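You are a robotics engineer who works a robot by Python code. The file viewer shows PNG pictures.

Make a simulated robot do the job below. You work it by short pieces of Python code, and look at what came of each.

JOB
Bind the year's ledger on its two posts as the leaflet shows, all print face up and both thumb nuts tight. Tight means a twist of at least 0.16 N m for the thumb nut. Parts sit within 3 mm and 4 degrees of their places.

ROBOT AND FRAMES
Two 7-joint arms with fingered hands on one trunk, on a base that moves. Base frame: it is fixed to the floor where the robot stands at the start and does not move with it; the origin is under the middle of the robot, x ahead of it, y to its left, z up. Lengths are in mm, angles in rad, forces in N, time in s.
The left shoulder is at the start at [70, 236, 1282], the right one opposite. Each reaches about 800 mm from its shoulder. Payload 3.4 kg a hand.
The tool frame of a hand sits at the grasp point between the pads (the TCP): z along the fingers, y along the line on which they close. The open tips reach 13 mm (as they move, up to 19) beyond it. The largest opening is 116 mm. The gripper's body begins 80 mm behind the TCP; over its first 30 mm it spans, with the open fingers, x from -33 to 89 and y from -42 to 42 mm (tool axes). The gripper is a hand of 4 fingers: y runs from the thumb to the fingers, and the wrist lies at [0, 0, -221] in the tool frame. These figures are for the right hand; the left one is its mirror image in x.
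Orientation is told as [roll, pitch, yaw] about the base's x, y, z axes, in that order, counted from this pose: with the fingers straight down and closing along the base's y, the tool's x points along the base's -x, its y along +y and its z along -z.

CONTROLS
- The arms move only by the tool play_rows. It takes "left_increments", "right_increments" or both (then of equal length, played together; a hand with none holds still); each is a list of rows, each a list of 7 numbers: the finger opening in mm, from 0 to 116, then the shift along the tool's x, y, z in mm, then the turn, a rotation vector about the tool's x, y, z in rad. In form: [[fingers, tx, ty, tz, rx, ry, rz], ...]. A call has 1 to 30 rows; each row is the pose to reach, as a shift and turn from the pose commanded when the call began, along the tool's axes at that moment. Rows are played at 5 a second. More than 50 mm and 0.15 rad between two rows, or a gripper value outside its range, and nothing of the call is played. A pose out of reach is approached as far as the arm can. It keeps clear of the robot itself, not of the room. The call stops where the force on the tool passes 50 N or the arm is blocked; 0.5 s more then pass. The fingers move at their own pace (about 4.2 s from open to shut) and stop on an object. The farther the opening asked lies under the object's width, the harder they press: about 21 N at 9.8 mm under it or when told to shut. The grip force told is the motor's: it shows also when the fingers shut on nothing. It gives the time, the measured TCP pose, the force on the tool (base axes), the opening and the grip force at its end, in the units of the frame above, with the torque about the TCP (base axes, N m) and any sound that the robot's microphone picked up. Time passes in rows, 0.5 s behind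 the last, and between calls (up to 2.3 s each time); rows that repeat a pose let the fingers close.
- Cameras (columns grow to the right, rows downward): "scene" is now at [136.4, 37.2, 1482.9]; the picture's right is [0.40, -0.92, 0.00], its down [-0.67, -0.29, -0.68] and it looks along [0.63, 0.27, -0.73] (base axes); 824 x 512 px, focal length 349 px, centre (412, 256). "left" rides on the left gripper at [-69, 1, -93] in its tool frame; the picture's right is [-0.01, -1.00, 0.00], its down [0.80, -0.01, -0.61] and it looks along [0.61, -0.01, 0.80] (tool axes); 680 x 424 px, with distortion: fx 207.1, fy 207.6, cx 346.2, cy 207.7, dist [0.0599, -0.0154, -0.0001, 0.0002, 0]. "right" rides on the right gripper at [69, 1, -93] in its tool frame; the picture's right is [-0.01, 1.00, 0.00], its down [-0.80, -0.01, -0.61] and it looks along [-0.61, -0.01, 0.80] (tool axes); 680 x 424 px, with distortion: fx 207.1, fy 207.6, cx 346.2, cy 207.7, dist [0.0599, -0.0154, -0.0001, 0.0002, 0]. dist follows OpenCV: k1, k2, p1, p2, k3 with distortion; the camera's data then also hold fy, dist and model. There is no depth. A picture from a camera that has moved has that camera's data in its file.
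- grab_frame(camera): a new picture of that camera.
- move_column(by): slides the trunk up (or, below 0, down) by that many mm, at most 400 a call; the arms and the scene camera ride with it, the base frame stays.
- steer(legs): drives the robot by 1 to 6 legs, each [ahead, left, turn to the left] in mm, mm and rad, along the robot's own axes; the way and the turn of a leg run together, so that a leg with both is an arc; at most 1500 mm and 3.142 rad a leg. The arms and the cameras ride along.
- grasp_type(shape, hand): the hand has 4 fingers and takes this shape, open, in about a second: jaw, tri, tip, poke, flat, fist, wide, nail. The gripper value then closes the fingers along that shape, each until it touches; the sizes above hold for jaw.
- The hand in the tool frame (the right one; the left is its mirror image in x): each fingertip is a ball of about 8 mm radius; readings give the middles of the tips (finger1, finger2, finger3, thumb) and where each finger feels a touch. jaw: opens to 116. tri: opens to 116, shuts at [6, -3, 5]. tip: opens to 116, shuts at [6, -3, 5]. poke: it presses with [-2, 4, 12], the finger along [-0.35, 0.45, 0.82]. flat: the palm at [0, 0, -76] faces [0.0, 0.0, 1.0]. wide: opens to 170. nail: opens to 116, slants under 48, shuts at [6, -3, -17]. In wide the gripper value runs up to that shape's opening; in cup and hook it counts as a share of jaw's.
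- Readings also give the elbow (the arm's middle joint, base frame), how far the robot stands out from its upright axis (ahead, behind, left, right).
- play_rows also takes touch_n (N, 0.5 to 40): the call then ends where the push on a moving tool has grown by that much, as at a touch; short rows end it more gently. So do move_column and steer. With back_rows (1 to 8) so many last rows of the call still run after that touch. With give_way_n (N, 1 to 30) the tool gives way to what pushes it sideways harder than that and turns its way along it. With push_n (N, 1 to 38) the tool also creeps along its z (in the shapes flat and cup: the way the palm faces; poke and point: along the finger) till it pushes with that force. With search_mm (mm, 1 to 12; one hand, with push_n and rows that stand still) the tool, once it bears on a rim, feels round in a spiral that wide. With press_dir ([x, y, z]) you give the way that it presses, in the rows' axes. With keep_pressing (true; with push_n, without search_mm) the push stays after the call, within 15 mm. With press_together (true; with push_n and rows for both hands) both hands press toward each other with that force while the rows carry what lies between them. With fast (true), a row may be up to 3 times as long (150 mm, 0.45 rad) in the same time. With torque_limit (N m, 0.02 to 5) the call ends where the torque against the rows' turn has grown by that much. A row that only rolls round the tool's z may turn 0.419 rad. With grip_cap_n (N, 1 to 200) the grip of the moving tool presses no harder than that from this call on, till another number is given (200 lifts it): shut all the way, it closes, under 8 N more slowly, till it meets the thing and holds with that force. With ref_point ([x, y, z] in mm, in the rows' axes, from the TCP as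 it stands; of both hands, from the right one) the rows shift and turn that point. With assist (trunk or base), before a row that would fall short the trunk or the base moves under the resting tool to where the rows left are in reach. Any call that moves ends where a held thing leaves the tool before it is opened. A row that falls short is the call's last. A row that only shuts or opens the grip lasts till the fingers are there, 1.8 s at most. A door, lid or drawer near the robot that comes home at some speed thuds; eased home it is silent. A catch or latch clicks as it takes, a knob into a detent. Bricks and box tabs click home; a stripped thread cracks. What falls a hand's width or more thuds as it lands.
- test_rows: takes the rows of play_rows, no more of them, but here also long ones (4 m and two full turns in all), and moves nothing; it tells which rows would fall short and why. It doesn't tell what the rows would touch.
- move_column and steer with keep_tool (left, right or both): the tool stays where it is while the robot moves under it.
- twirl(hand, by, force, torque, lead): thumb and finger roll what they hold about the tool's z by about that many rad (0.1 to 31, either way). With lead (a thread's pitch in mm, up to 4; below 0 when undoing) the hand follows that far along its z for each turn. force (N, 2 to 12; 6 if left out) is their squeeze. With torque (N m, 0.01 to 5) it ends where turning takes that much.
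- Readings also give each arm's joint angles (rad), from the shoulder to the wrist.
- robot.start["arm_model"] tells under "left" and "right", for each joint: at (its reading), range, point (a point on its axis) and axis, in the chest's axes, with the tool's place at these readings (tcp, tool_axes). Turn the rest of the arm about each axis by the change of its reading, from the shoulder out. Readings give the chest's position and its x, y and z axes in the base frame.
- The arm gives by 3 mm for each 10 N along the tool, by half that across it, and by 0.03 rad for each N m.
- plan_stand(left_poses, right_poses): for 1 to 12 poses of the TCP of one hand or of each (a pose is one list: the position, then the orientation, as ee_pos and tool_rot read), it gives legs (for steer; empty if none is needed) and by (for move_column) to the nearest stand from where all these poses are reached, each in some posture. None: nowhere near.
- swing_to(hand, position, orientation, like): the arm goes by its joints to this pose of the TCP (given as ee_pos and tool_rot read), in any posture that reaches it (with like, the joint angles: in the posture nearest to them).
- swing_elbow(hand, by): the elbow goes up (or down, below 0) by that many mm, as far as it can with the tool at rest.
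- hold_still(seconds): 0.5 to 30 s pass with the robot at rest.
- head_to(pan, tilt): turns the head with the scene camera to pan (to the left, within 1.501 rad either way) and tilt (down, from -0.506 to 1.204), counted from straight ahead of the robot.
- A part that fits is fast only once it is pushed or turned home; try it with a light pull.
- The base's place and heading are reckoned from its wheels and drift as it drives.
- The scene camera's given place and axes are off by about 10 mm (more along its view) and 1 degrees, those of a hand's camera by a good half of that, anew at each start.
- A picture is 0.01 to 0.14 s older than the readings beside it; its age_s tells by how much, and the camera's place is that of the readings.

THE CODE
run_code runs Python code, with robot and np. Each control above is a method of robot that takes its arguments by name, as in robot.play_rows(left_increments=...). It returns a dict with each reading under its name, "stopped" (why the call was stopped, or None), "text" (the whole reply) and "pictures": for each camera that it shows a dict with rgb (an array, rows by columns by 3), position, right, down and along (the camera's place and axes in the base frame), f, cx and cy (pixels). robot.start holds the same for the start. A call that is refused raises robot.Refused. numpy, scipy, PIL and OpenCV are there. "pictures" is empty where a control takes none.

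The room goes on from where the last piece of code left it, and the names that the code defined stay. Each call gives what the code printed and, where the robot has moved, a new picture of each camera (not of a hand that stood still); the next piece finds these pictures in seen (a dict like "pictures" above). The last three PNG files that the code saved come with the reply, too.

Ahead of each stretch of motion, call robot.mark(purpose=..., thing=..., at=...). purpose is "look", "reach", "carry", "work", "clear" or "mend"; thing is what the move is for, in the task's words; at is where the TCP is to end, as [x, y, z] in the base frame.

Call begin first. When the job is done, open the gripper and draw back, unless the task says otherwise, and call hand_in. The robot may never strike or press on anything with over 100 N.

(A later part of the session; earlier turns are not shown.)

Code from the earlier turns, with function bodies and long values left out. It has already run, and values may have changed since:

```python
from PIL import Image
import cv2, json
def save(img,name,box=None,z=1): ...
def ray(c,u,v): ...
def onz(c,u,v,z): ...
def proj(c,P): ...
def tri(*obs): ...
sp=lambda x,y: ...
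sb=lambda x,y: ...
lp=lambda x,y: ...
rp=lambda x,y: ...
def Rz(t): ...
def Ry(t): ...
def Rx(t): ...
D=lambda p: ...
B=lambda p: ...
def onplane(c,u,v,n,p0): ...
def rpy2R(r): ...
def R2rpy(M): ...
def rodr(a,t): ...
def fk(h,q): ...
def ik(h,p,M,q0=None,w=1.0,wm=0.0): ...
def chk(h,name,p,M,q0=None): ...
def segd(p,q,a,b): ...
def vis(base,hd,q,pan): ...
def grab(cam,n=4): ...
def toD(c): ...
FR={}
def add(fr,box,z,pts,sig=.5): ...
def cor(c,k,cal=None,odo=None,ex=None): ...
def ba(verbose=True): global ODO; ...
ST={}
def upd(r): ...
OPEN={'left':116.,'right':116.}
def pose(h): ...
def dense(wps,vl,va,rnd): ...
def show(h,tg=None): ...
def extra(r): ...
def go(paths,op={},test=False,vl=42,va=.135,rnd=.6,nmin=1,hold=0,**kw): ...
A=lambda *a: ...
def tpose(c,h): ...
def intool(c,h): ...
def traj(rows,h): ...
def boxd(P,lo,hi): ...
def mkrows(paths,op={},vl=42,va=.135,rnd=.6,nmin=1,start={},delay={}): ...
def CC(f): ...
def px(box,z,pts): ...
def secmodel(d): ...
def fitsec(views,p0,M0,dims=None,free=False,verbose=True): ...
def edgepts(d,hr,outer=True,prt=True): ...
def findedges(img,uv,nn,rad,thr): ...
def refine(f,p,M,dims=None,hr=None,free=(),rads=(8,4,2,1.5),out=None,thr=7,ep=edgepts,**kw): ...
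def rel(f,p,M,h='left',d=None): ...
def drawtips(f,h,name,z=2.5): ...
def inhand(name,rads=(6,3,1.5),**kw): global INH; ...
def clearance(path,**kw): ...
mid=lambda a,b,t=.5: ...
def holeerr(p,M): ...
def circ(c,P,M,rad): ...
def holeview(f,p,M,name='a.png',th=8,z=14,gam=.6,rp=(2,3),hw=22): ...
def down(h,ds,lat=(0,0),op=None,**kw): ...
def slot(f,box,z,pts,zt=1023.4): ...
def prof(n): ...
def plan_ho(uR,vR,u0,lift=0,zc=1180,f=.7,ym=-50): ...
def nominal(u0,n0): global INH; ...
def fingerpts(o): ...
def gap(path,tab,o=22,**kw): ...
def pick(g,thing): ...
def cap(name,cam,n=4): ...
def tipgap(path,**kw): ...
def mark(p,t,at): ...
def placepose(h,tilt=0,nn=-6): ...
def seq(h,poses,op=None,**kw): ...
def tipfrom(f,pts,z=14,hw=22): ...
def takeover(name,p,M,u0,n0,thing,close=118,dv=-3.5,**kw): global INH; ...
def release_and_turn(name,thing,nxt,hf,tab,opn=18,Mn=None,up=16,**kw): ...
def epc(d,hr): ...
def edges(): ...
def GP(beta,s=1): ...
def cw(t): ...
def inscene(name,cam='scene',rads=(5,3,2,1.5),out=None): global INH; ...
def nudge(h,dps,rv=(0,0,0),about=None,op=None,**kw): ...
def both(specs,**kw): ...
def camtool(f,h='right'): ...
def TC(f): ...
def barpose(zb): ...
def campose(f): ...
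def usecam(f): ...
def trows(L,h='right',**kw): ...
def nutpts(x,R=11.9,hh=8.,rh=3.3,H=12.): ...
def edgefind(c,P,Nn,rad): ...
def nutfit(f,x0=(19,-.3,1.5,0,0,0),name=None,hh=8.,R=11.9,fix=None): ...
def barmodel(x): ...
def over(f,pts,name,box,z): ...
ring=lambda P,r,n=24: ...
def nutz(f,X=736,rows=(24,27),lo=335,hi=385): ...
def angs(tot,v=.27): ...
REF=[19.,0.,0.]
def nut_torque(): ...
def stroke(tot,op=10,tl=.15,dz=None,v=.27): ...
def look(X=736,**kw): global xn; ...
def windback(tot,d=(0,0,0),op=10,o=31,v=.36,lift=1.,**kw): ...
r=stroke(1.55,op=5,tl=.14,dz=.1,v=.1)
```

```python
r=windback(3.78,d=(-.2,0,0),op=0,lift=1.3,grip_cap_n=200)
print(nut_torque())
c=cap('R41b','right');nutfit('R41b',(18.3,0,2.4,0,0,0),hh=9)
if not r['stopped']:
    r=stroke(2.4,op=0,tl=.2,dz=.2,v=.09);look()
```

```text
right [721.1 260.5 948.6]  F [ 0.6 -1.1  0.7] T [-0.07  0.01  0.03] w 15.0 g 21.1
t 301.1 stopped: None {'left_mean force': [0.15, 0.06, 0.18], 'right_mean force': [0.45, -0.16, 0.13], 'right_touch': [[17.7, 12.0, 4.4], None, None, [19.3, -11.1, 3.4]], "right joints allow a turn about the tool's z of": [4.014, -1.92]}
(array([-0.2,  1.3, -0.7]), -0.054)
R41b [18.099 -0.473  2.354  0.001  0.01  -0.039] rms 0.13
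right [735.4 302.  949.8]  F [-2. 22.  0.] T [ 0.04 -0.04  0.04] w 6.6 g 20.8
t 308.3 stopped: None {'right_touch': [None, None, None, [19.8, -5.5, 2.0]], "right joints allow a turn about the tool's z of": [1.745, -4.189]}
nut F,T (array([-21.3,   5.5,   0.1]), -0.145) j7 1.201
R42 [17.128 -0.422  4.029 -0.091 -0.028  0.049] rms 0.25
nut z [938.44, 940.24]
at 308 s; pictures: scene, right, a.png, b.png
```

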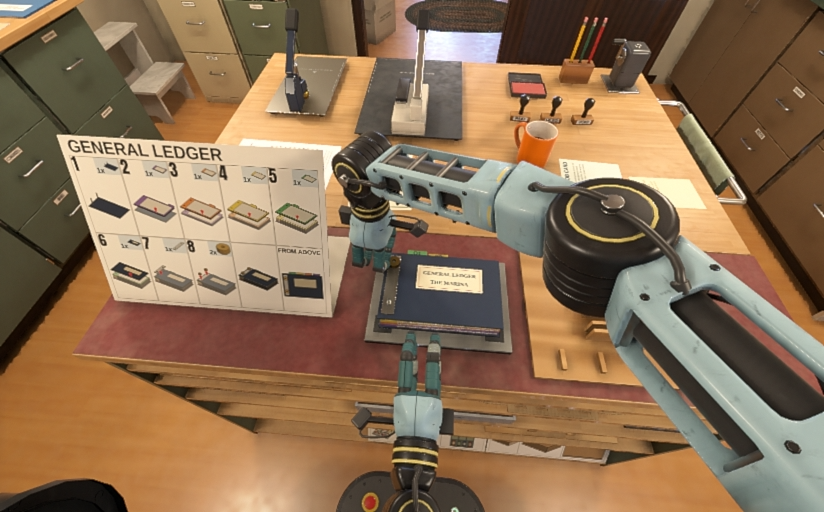

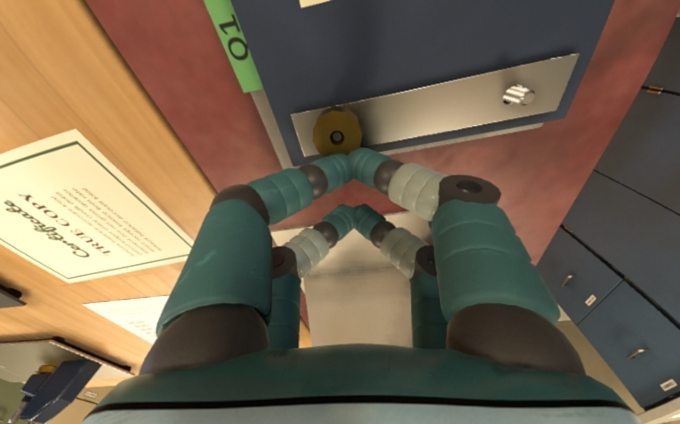

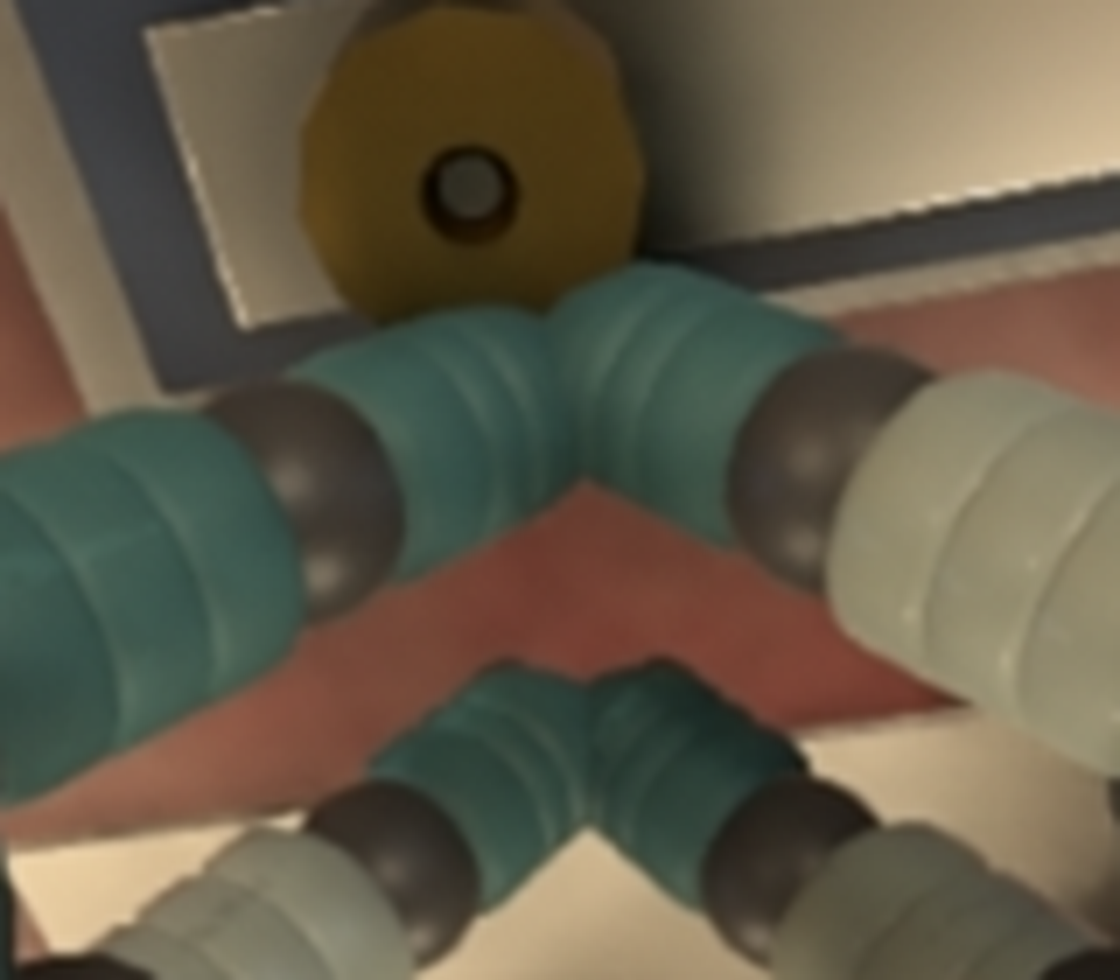

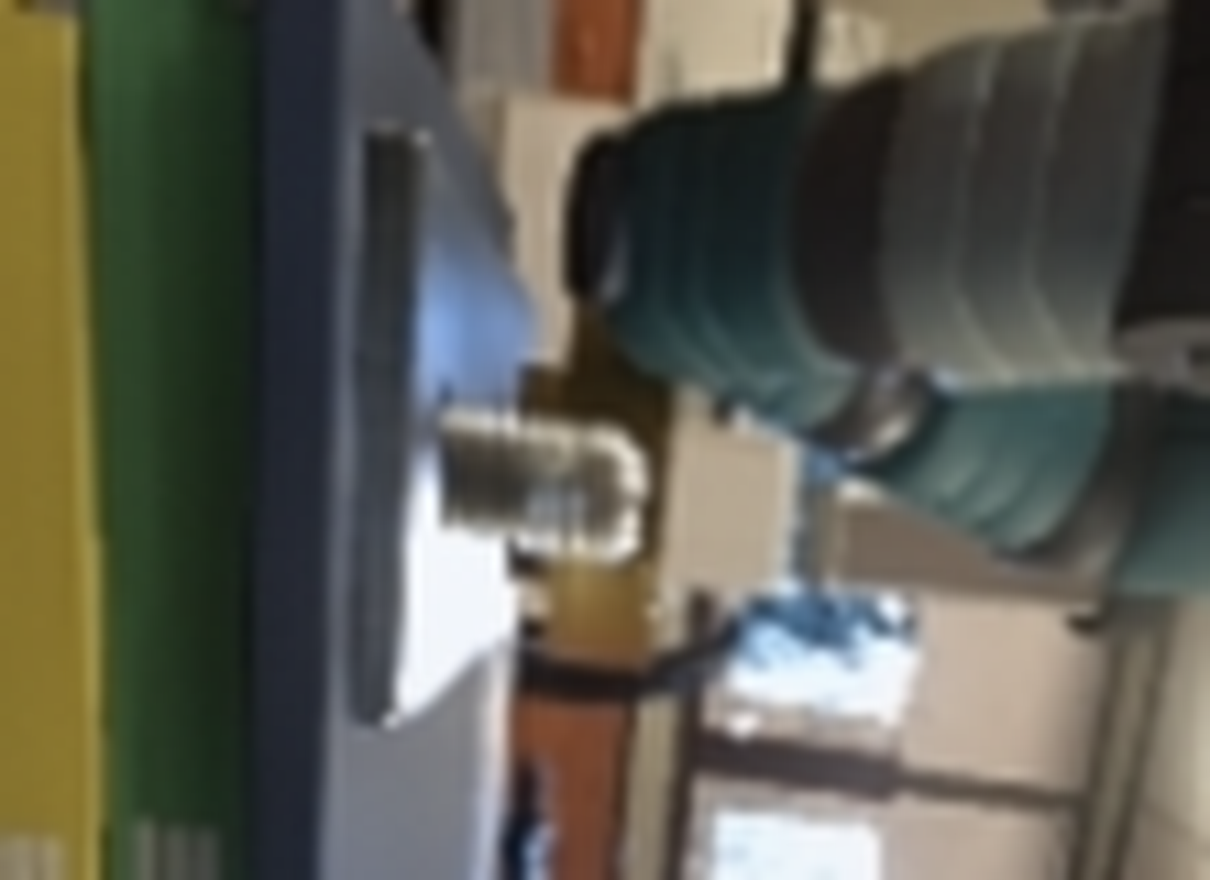

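```python
print(r['text'])
c=TC('R42');print(onz(c,*px((270,110),7,dict(c=(470,194)))['c'],2.7))
print(onz(CC('R42'),*px((270,110),7,dict(c=(470,194)))['c'],947))
```

```text
time: 308.3
left_ee_pos: [452.7, 409.9, 957.1]
left_tool_rot: [-1.556, 0.1, 1.964]
left_ft_force: [-0.5, -0.5, 0.2]
left_wrist_torque: [0.01, 0.04, 0.02]
left_width: 12.3
left_grip_force: 0.0
left_shape: jaw
left_fingertips: [[-19.8, 13.9, 3.3], [19.5, 12.8, 3.3], [19.1, -13.8, 5.8], [-18.8, -13.9, 5.3]]
left_joint angles: [-0.536, 0.099, -0.897, 1.826, -2.033, -0.911, -1.288]
left_elbow: [-7.1, 474.1, 1038.8]
right_ee_pos: [562.5, 561.8, 949.8]
right_tool_rot: [-0.001, -0.005, 1.803]
right_ft_force: [-10.3, 19.5, 0.0]
right_wrist_torque: [0.05, -0.02, 0.04]
right_width: 6.6
right_grip_force: 20.8
right_shape: tip
right_fingertips: [[19.3, 4.7, 1.0], [-18.6, 7.4, 4.1], [-19.3, -2.7, 3.7], [15.7, -5.4, -0.5]]
right_touch: [-, -, -, [19.8, -5.5, 2.0]]
right_joint angles: [1.452, -0.244, -1.826, 0.791, -1.492, 1.318, 1.201]
right_elbow: [494.5, 265.6, 1242.7]
right joints allow a turn about the tool's z of: [1.745, -4.189]
trunk travel left (down, up): [-786.0, 154.0]
robot x, y, heading: [140.0, 271.9, 0.391]
stands out: [552.0, 263.0, 313.0, 294.0]
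chest position: [138.0, 279.3, 1279.9]
chest axes: [[0.9232, 0.3843, -0.0011], [-0.3843, 0.9232, -0.0052], [-0.001, 0.0052, 1.0]]
head pan, tilt: [0.082, 0.948]
[31.518 -6.309  2.7  ]
[737.282 269.394 947.   ]
at 308 s; pictures: none, as the robot has not moved
```

```python
mark('mend','thumb nut',A(738.5,290,951.5))
r=trows([(36,0,0,-1),(36,0,0,-2),(36,0,0,-2),(36,0,0,-2),(36,0,0,-2),(36,0,0,-2),(36,0,0,-2)])
look();print(r['text'])
```

```text
right [738.5 291.2 950.8]  F [0.4 0.2 0.4] T [-0.02  0.03  0.  ] w 36.1 g 0.0
t 312.4 stopped: None {'left_mean force': [0.04, -0.13, -0.23], 'right_mean force': [-0.23, -0.11, 0.25], "right joints allow a turn about the tool's z of": [1.745, -4.189]}
R43 [19.155 -0.696  0.728  0.031 -0.024 -0.378] rms 0.16
nut z [938.53, 969.81]
time: 312.4
left_ee_pos: [454.2, 408.6, 957.0]
left_tool_rot: [-1.555, 0.099, 1.963]
left_ft_force: [0.1, 0.2, -0.2]
left_mean force: [0.04, -0.13, -0.23]
left_wrist_torque: [0.01, -0.02, -0.01]
left_width: 12.3
left_grip_force: 0.0
left_shape: jaw
left_fingertips: [[-19.8, 13.9, 3.3], [19.5, 12.8, 3.3], [19.1, -13.8, 5.8], [-18.8, -13.9, 5.3]]
left_joint angles: [-0.538, 0.105, -0.894, 1.831, -2.032, -0.909, -1.285]
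left_elbow: [-5.0, 474.5, 1036.3]
right_ee_pos: [569.5, 553.0, 950.8]
right_tool_rot: [-0.003, 0.001, 1.8]
right_ft_force: [0.3, 0.3, 0.4]
right_mean force: [-0.23, -0.11, 0.25]
right_wrist_torque: [-0.03, 0.02, 0.0]
right_width: 36.1
right_grip_force: 0.0
right_shape: tip
right_fingertips: [[18.8, 26.5, 4.3], [-18.9, 27.3, 4.9], [-19.2, -25.6, 5.2], [18.3, -26.2, 5.2]]
right_joint angles: [1.456, -0.232, -1.826, 0.799, -1.494, 1.33, 1.201]
right_elbow: [497.8, 264.4, 1244.9]
right joints allow a turn about the tool's z of: [1.745, -4.189]
trunk travel left (down, up): [-787.0, 153.0]
robot x, y, heading: [139.9, 271.9, 0.391]
stands out: [569.0, 263.0, 310.0, 299.0]
chest position: [139.9, 274.4, 1280.2]
chest axes: [[0.9232, 0.3842, -0.0017], [-0.3842, 0.9232, -0.0005], [0.0014, 0.0011, 1.0]]
head pan, tilt: [0.082, 0.948]
at 312 s; pictures: scene, right, a.png, b.png
```

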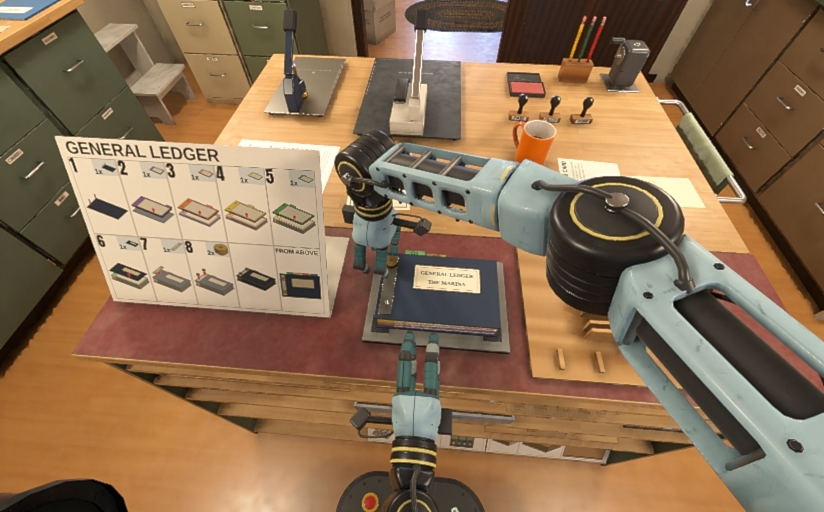

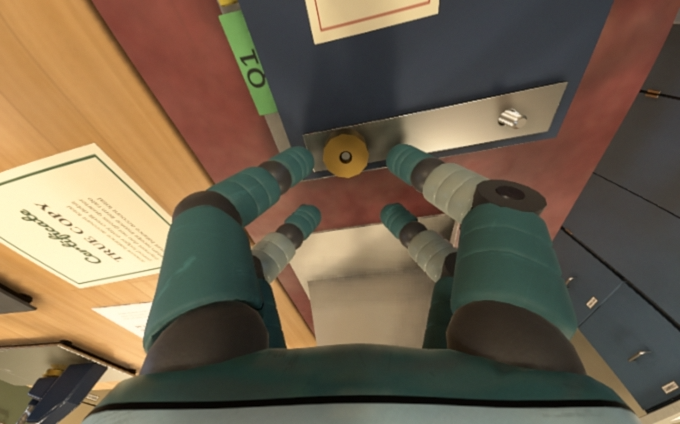

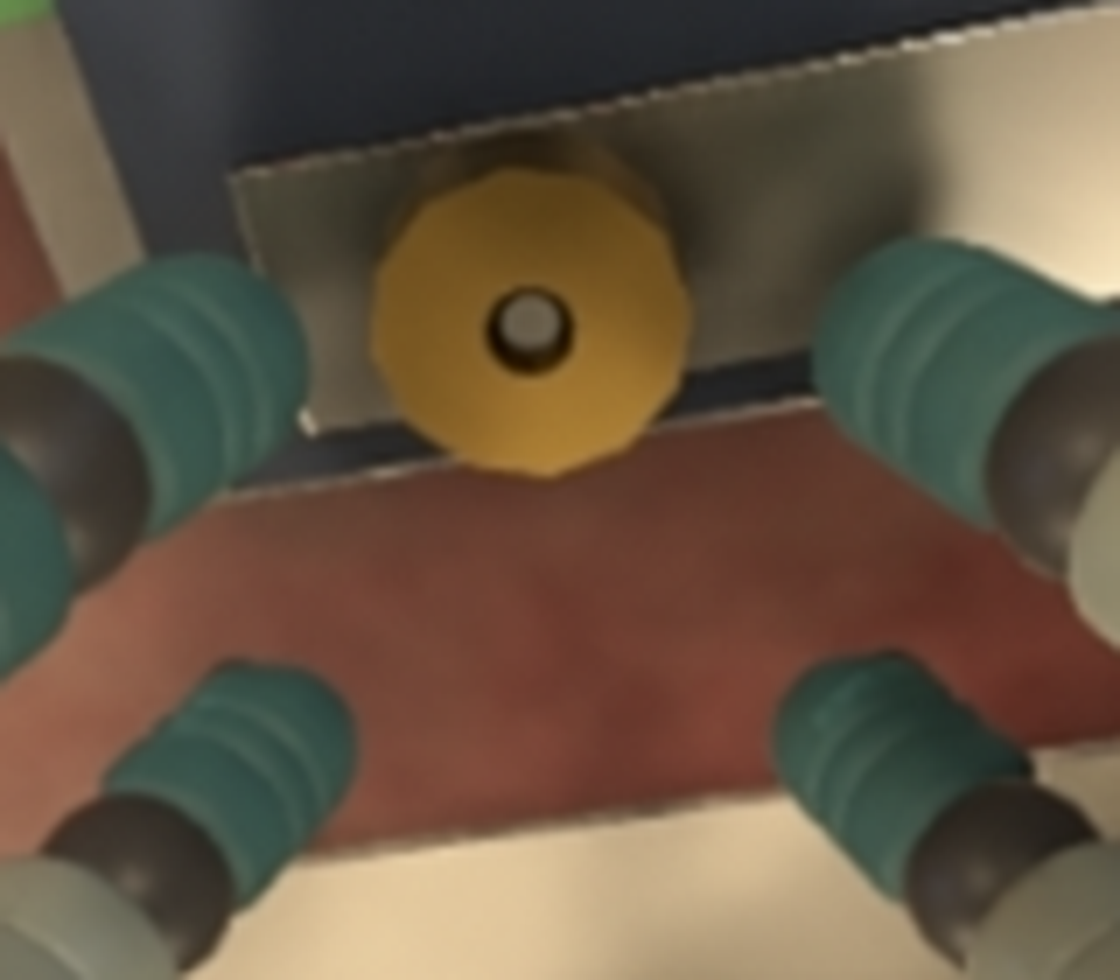

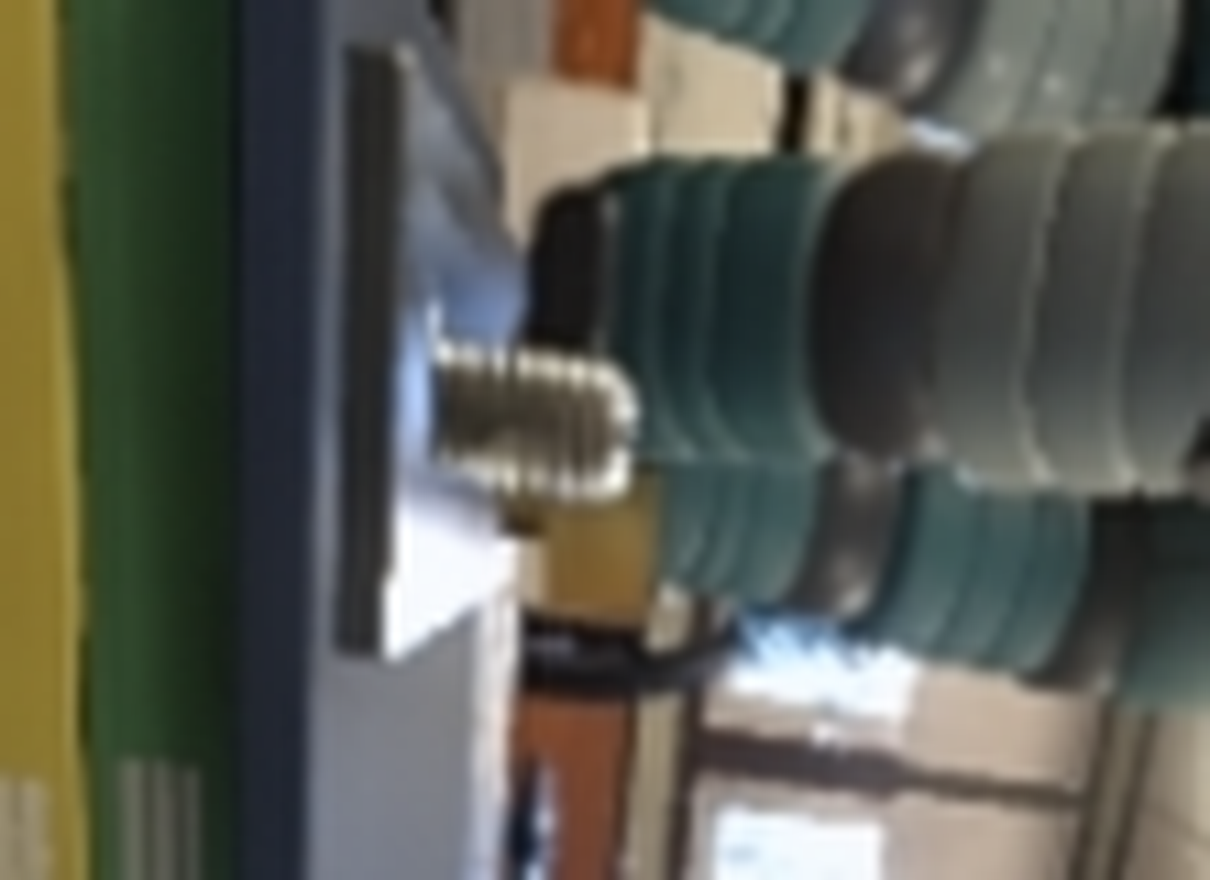

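```python
xn=nutfit('R43',(20.3,-2,4.3,0,0,.2),hh=9,name='a.png');xn=nutfit('R43',xn,hh=9,name='a.png')
```

```text
R43 [20.576 -2.479  5.125  0.009 -0.002  0.161] rms 0.15
R43 [20.593 -2.483  5.112  0.006 -0.001  0.161] rms 0.19
at 312 s; pictures: a.png
```

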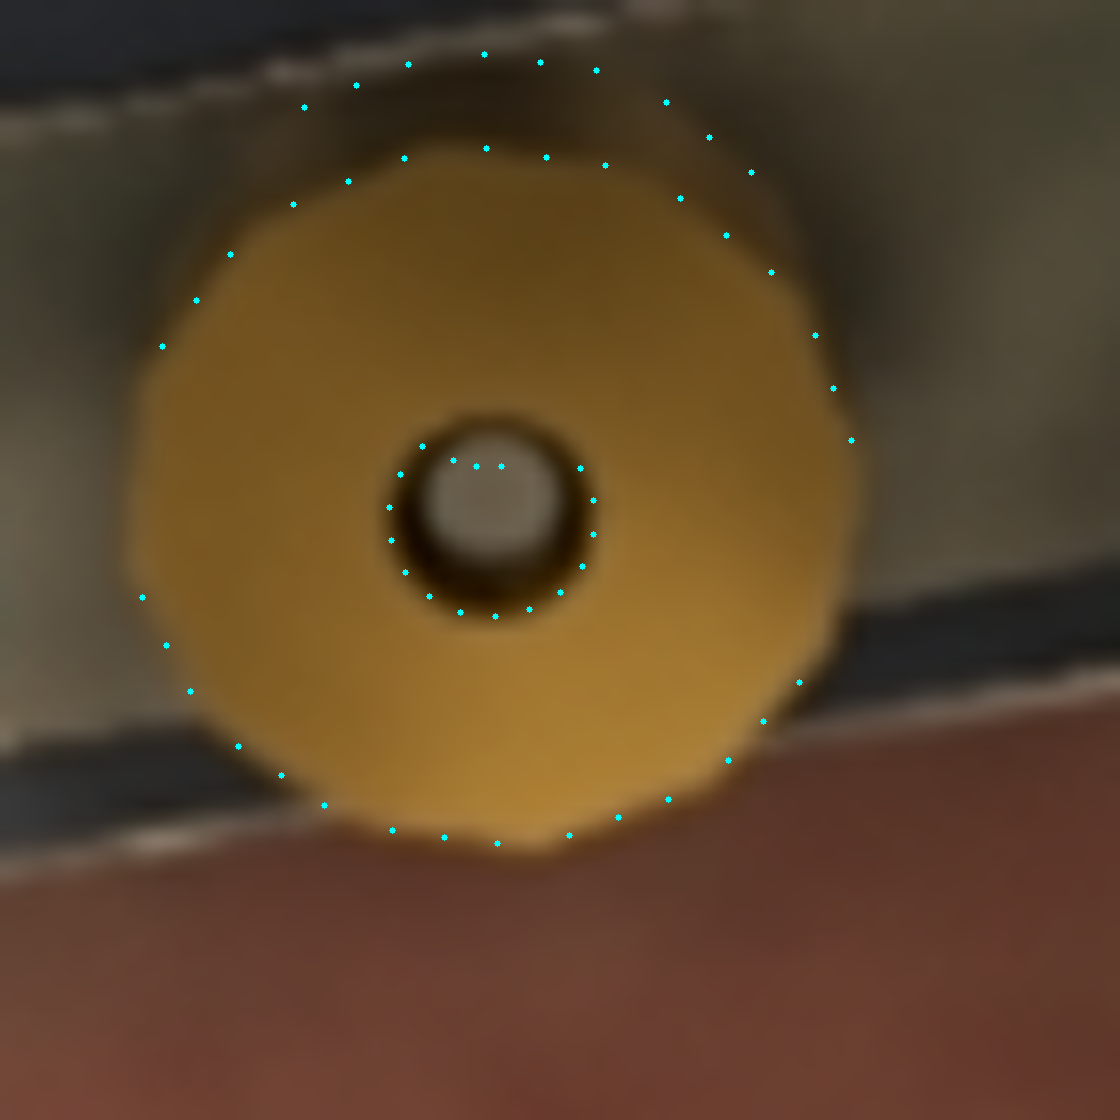

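```python
def regrip(xn,yaw=-.03,op=0,zt=2.3,o=None,xt=18.8,**kw):
    o=OPEN['right'] if o is None else o
    d=[xn[0]-xt,xn[1]+.2,xn[2]-zt,0,0,xn[5]-yaw]
    rows=[[min(o,32)]+[v*k for v in d] for k in(.45,.85,1)]+[[op]+d]*3
    return trows(rows,ref_point=REF,**kw)
LOG=[]
def meas(tag=''):
    global xn
    cap('Rt','right',3);xn=nutfit('Rt',xn,hh=9);p,M=campose('Rt');hy=-np.arctan2(M[1,0],M[0,0]);F,T=nut_torque()
    LOG.append((hy,hy+xn[5],T));print(tag,'hand %.3f nut %.3f  F'%(hy,hy+xn[5]),F,'T',T,'tips',ST['right_fingertips'][0],ST['right_fingertips'][3]);return F,T
xn=A(20.7,-2.5,4.8,0,0,.161)
r=regrip(xn);xn=A(18.8,-.2,2.3,0,0,-.03);meas('grip')
mark('work','thumb nut',pose('right')[0])
for i in range(2):
    r=trows([(0,0,0,0,0,0,a) for a in(.03,.06,.09)],ref_point=REF,torque_limit=.25);F,T=meas(i)
    if T<-.22 or np.hypot(*F[:2])>6: break
save(CC('Rt')['rgb'],'a.png',(270,110,430,250),7)
```

```text
right [743.3 288.  947.6]  F [-1.3  0.2 -0.1] T [0.04 0.05 0.01] w 14.7 g 21.2
t 315.9 stopped: None {'left_mean force': [0.01, 0.1, 0.13], 'right_mean force': [-1.61, -0.57, 0.09], 'right_touch': [[17.8, 10.6, 3.7], None, None, [17.9, -10.8, 2.3]], "right joints allow a turn about the tool's z of": [1.571, -4.363]}
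Rt [19.2   -0.387  2.462  0.008  0.003 -0.048] rms 0.22
grip hand 1.926 nut 1.878  F [0.2 1.3 0.1] T -0.035 tips [18.6, 16.4, 4.7] [18.4, -16.2, 3.0]
right [745.4 288.6 947.7]  F [-1.6  1.5  0.2] T [ 0.03 -0.    0.03] w 14.7 g 21.3
t 317.0 stopped: None {'right_touch': [[18.4, 11.2, 3.6], None, None, [18.2, -11.3, 2.7]], "right joints allow a turn about the tool's z of": [1.571, -4.363]}
Rt [19.423 -0.434  1.955  0.011  0.002 -0.113] rms 0.29
0 hand 2.013 nut 1.899  F [-0.7  2.1 -0.2] T -0.071 tips [18.6, 16.4, 4.7] [18.4, -16.2, 3.0]
right [747.6 289.  947.3]  F [-0.1  4.   0. ] T [ 0.04 -0.03 -0.02] w 14.6 g 21.5
t 318.0 stopped: None {'right_touch': [[20.3, 11.3, 4.3], None, None, [18.8, -11.7, 3.1]], "right joints allow a turn about the tool's z of": [1.396, -4.363]}
Rt [20.438 -0.475  2.145 -0.    -0.009 -0.226] rms 0.22
1 hand 2.103 nut 1.877  F [-3.4  2.1 -0. ] T -0.02 tips [18.6, 16.4, 4.7] [18.4, -16.2, 3.0]
at 318 s; pictures: scene, right, a.png
```

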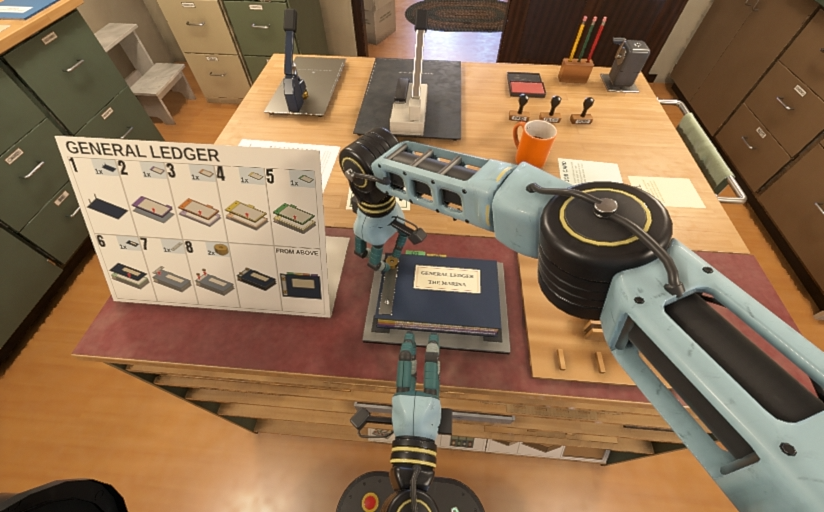

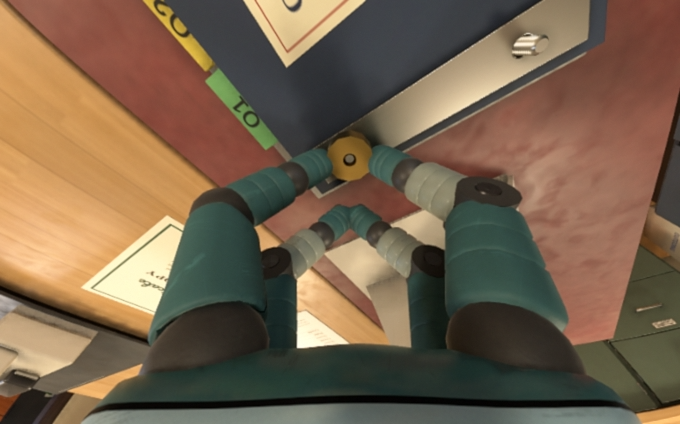

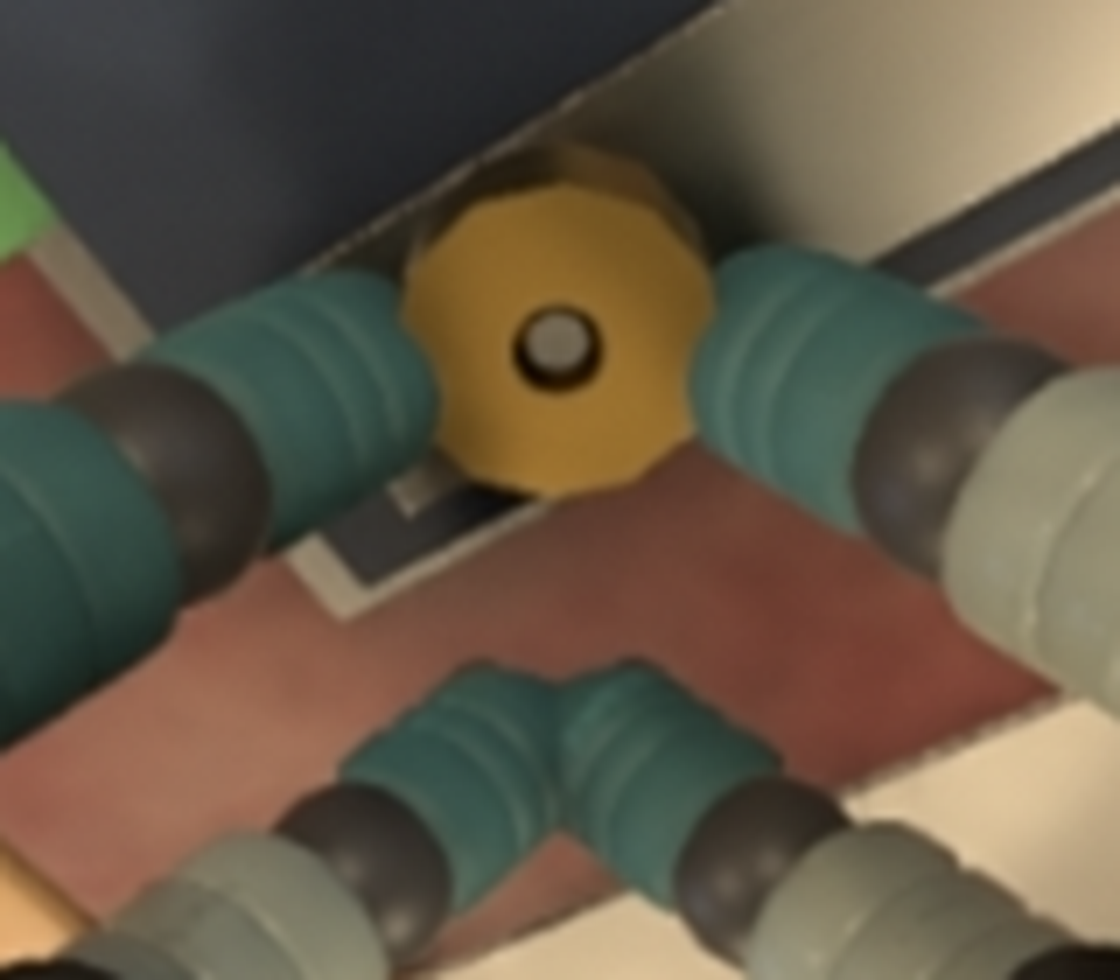

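```python
def avgT(n=4):
    o=[]
    for i in range(n):
        upd(robot.hold_still(seconds=.5));p,M=pose('right');F=M.T@D(ST['right_mean force']);T=M.T@D(ST['right_wrist_torque'])
        o.append(T[2]-.019*F[1]);print(F.round(2),T.round(3),round(o[-1],3),ST['right_touch'],ST['right_grip_force'])
        if np.hypot(*F[:2])>7: break
    print('mean',np.mean(o).round(3));return np.mean(o)
avgT(4);meas();print(ST['right_fingertips'])
```

```text
[-3.15  1.38  0.15] [-0.023 -0.017  0.01 ] -0.016 [[20.1, 10.9, 3.9], None, None, [18.6, -10.6, 2.3]] 20.7
[-3.52  1.53 -0.47] [-0.022 -0.017 -0.03 ] -0.059 [[19.8, 11.5, 3.5], None, None, [19.1, -10.6, 3.0]] 20.8
[-3.62  1.2   0.03] [-0.027 -0.047 -0.   ] -0.023 [[20.0, 11.0, 4.2], None, None, [18.8, -11.0, 2.8]] 20.4
[-3.42  1.45 -0.36] [-0.024 -0.027 -0.03 ] -0.058 [[19.6, 12.2, 3.9], None, None, [19.3, -11.2, 2.6]] 20.9
mean -0.039
Rt [20.703 -0.572  1.968 -0.004 -0.007 -0.228] rms 0.24
 hand 2.103 nut 1.875  F [-3.9  1.1 -0.2] T -0.052 tips [18.6, 16.4, 4.7] [18.4, -16.2, 3.0]
[[18.6, 16.4, 4.7], [-18.9, 5.1, 4.4], [-19.2, -4.8, 4.3], [18.4, -16.2, 3.0]]
at 320 s; pictures: scene
```

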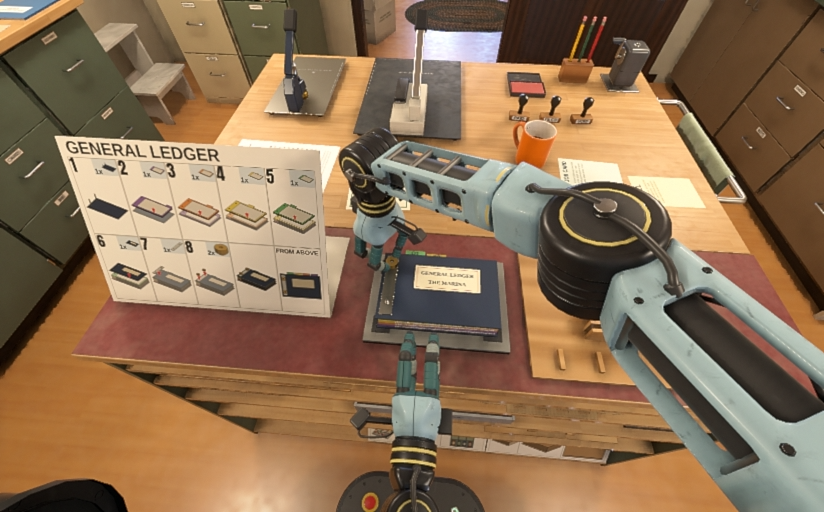

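```python
c=cap('R44','right',6)
def shift(f0,f1,box):
    a=cv2.cvtColor(CC(f0)['rgb'],cv2.COLOR_RGB2GRAY).astype(np.float32);b=cv2.cvtColor(CC(f1)['rgb'],cv2.COLOR_RGB2GRAY).astype(np.float32)
    hp=lambda im:im-cv2.GaussianBlur(im,(0,0),2.5);a,b=hp(a),hp(b);z=5;m=6
    T=cv2.resize(a[box[1]:box[3],box[0]:box[2]],None,fx=z,fy=z,interpolation=cv2.INTER_CUBIC);S=cv2.resize(b[box[1]-m:box[3]+m,box[0]-m:box[2]+m],None,fx=z,fy=z,interpolation=cv2.INTER_CUBIC)
    R=cv2.matchTemplate(S,T,cv2.TM_CCOEFF_NORMED);_,v,_,l=cv2.minMaxLoc(R);return l[0]/z-m,l[1]/z-m,round(v,2)
for f in('R30','R40','R41','R44'): print(f,'thumb',shift('R41b',f,(296,152,326,182)),'finger1',shift('R41b',f,(376,150,408,180)))
ims=[cv2.resize((255*(CC(f)['rgb'][125:195,285:420]/255.)**.7).astype(np.uint8),None,fx=6,fy=6,interpolation=cv2.INTER_CUBIC) for f in('R40','R41','R41b','R44')]
Image.fromarray(np.vstack([np.hstack(ims[:2]),np.hstack(ims[2:])])).save('a.png')
c=cap('L80','left');save(c['rgb'],'b.png',(290,0,400,80),11)
print([k for k in robot.start.keys()])
```

```text
R30 thumb (1.4000000000000004, -1.2000000000000002, 0.77) finger1 (2.8000000000000007, 0.5999999999999996, 0.7)
R40 thumb (3.0, -1.4000000000000004, 0.66) finger1 (-0.20000000000000018, 2.0, 0.52)
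R41 thumb (2.1999999999999993, -1.5999999999999996, 0.67) finger1 (1.5999999999999996, -0.40000000000000036, 0.76)
R44 thumb (0.0, 0.7999999999999998, 0.71) finger1 (-1.0, 2.0, 0.65)
['stopped', 'text', 'time', 'left_ee_pos', 'left_tool_rot', 'left_ft_force', 'left_wrist_torque', 'left_width', 'left_grip_force', 'left_shape', 'left_fingertips', 'left_joint angles', 'left_elbow', 'right_ee_pos', 'right_tool_rot', 'right_ft_force', 'right_wrist_torque', 'right_width', 'right_grip_force', 'right_shape', 'right_fingertips', 'right_joint angles', 'right_elbow', 'trunk travel left (down, up)', 'robot x, y, heading', 'stands out', 'chest position', 'chest axes', 'head pan, tilt', 'pictures', 'arm_model']
at 320 s; pictures: a.png, b.png
```

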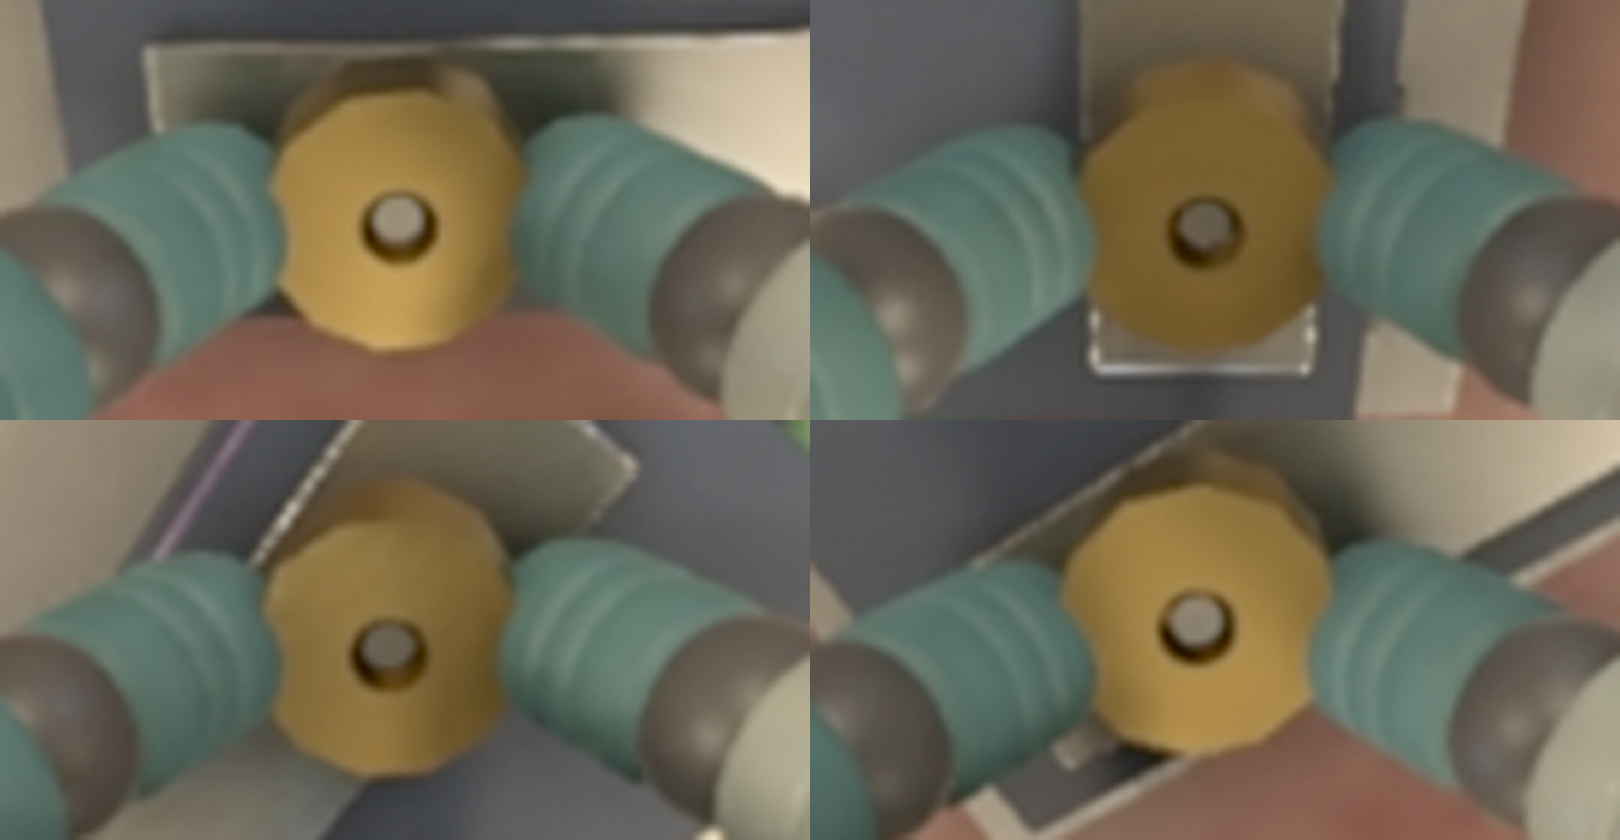

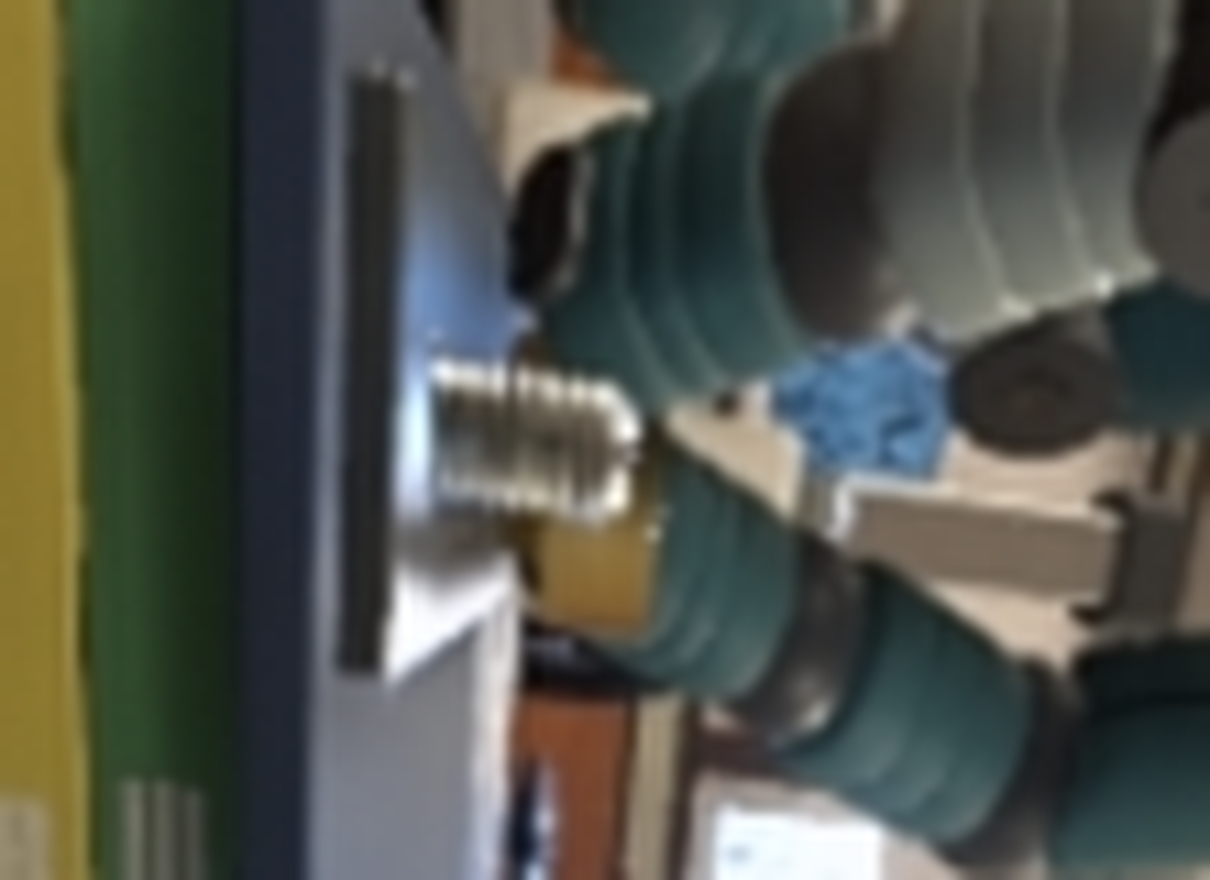

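```python
def probe(tl,tot=.05,dx=0.,n=3,op=0):
    r=trows([(op,dx*(i+1)/n,0,0,0,0,tot*(i+1)/n) for i in range(n)]+[(op,dx,0,0,0,0,tot)],ref_point=REF,torque_limit=tl);meas('tl %.2f'%tl);return r
r=probe(.10,dx=.5)
```

```text
right [749.  288.2 946.3]  F [2.2 3.6 0.2] T [ 0.03 -0.    0.02] w 14.7 g 20.4
t 321.5 stopped: None {'right_touch': [[20.7, 10.4, 2.8], None, None, [19.3, -10.8, 2.8]], "right joints allow a turn about the tool's z of": [1.396, -4.538]}
Rt [21.369 -0.841  1.451 -0.017 -0.007 -0.269] rms 0.24
tl 0.10 hand 2.155 nut 1.887  F [-4.2  0.2 -0.2] T -0.024 tips [18.9, 15.2, 3.4] [18.4, -16.2, 3.0]
at 322 s; pictures: scene, right
```

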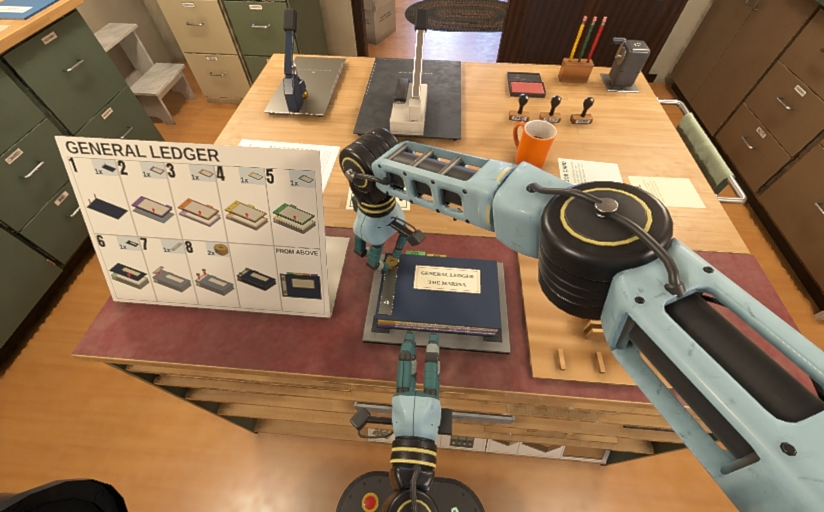

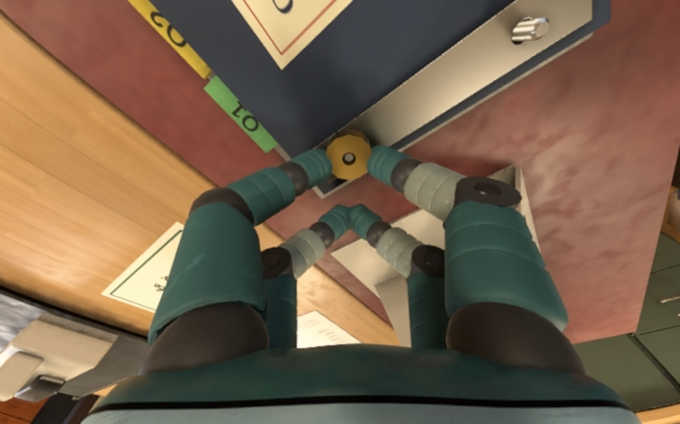

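```python
r=trows([(30,0,0,0)]+[(30,0,0,0,0,0,-a) for a in angs(.79,.145)],ref_point=REF)
xn=A(18.7,-.3,2,0,0,0);meas('open');save(CC('Rt')['rgb'],'a.png',(270,110,430,250),7)
```

```text
right [730.7 297.3 948. ]  F [-2.6 20.9 -1.3] T [ 0.32  0.03 -0.45] w 30.8 g 0.0
t 324.6 stopped: None {'right_touch': [[23.2, 21.9, 12.9], None, None, None], "right joints allow a turn about the tool's z of": [2.094, -3.84]}
Rt [19.109 -1.078  2.091 -0.024 -0.159 -0.138] rms 0.14
open hand 1.375 nut 1.237  F [-21.   -1.4   1.5] T 0.477 tips [19.7, 19.1, 4.4] [17.6, -23.3, 4.4]
at 325 s; pictures: scene, right, a.png
```

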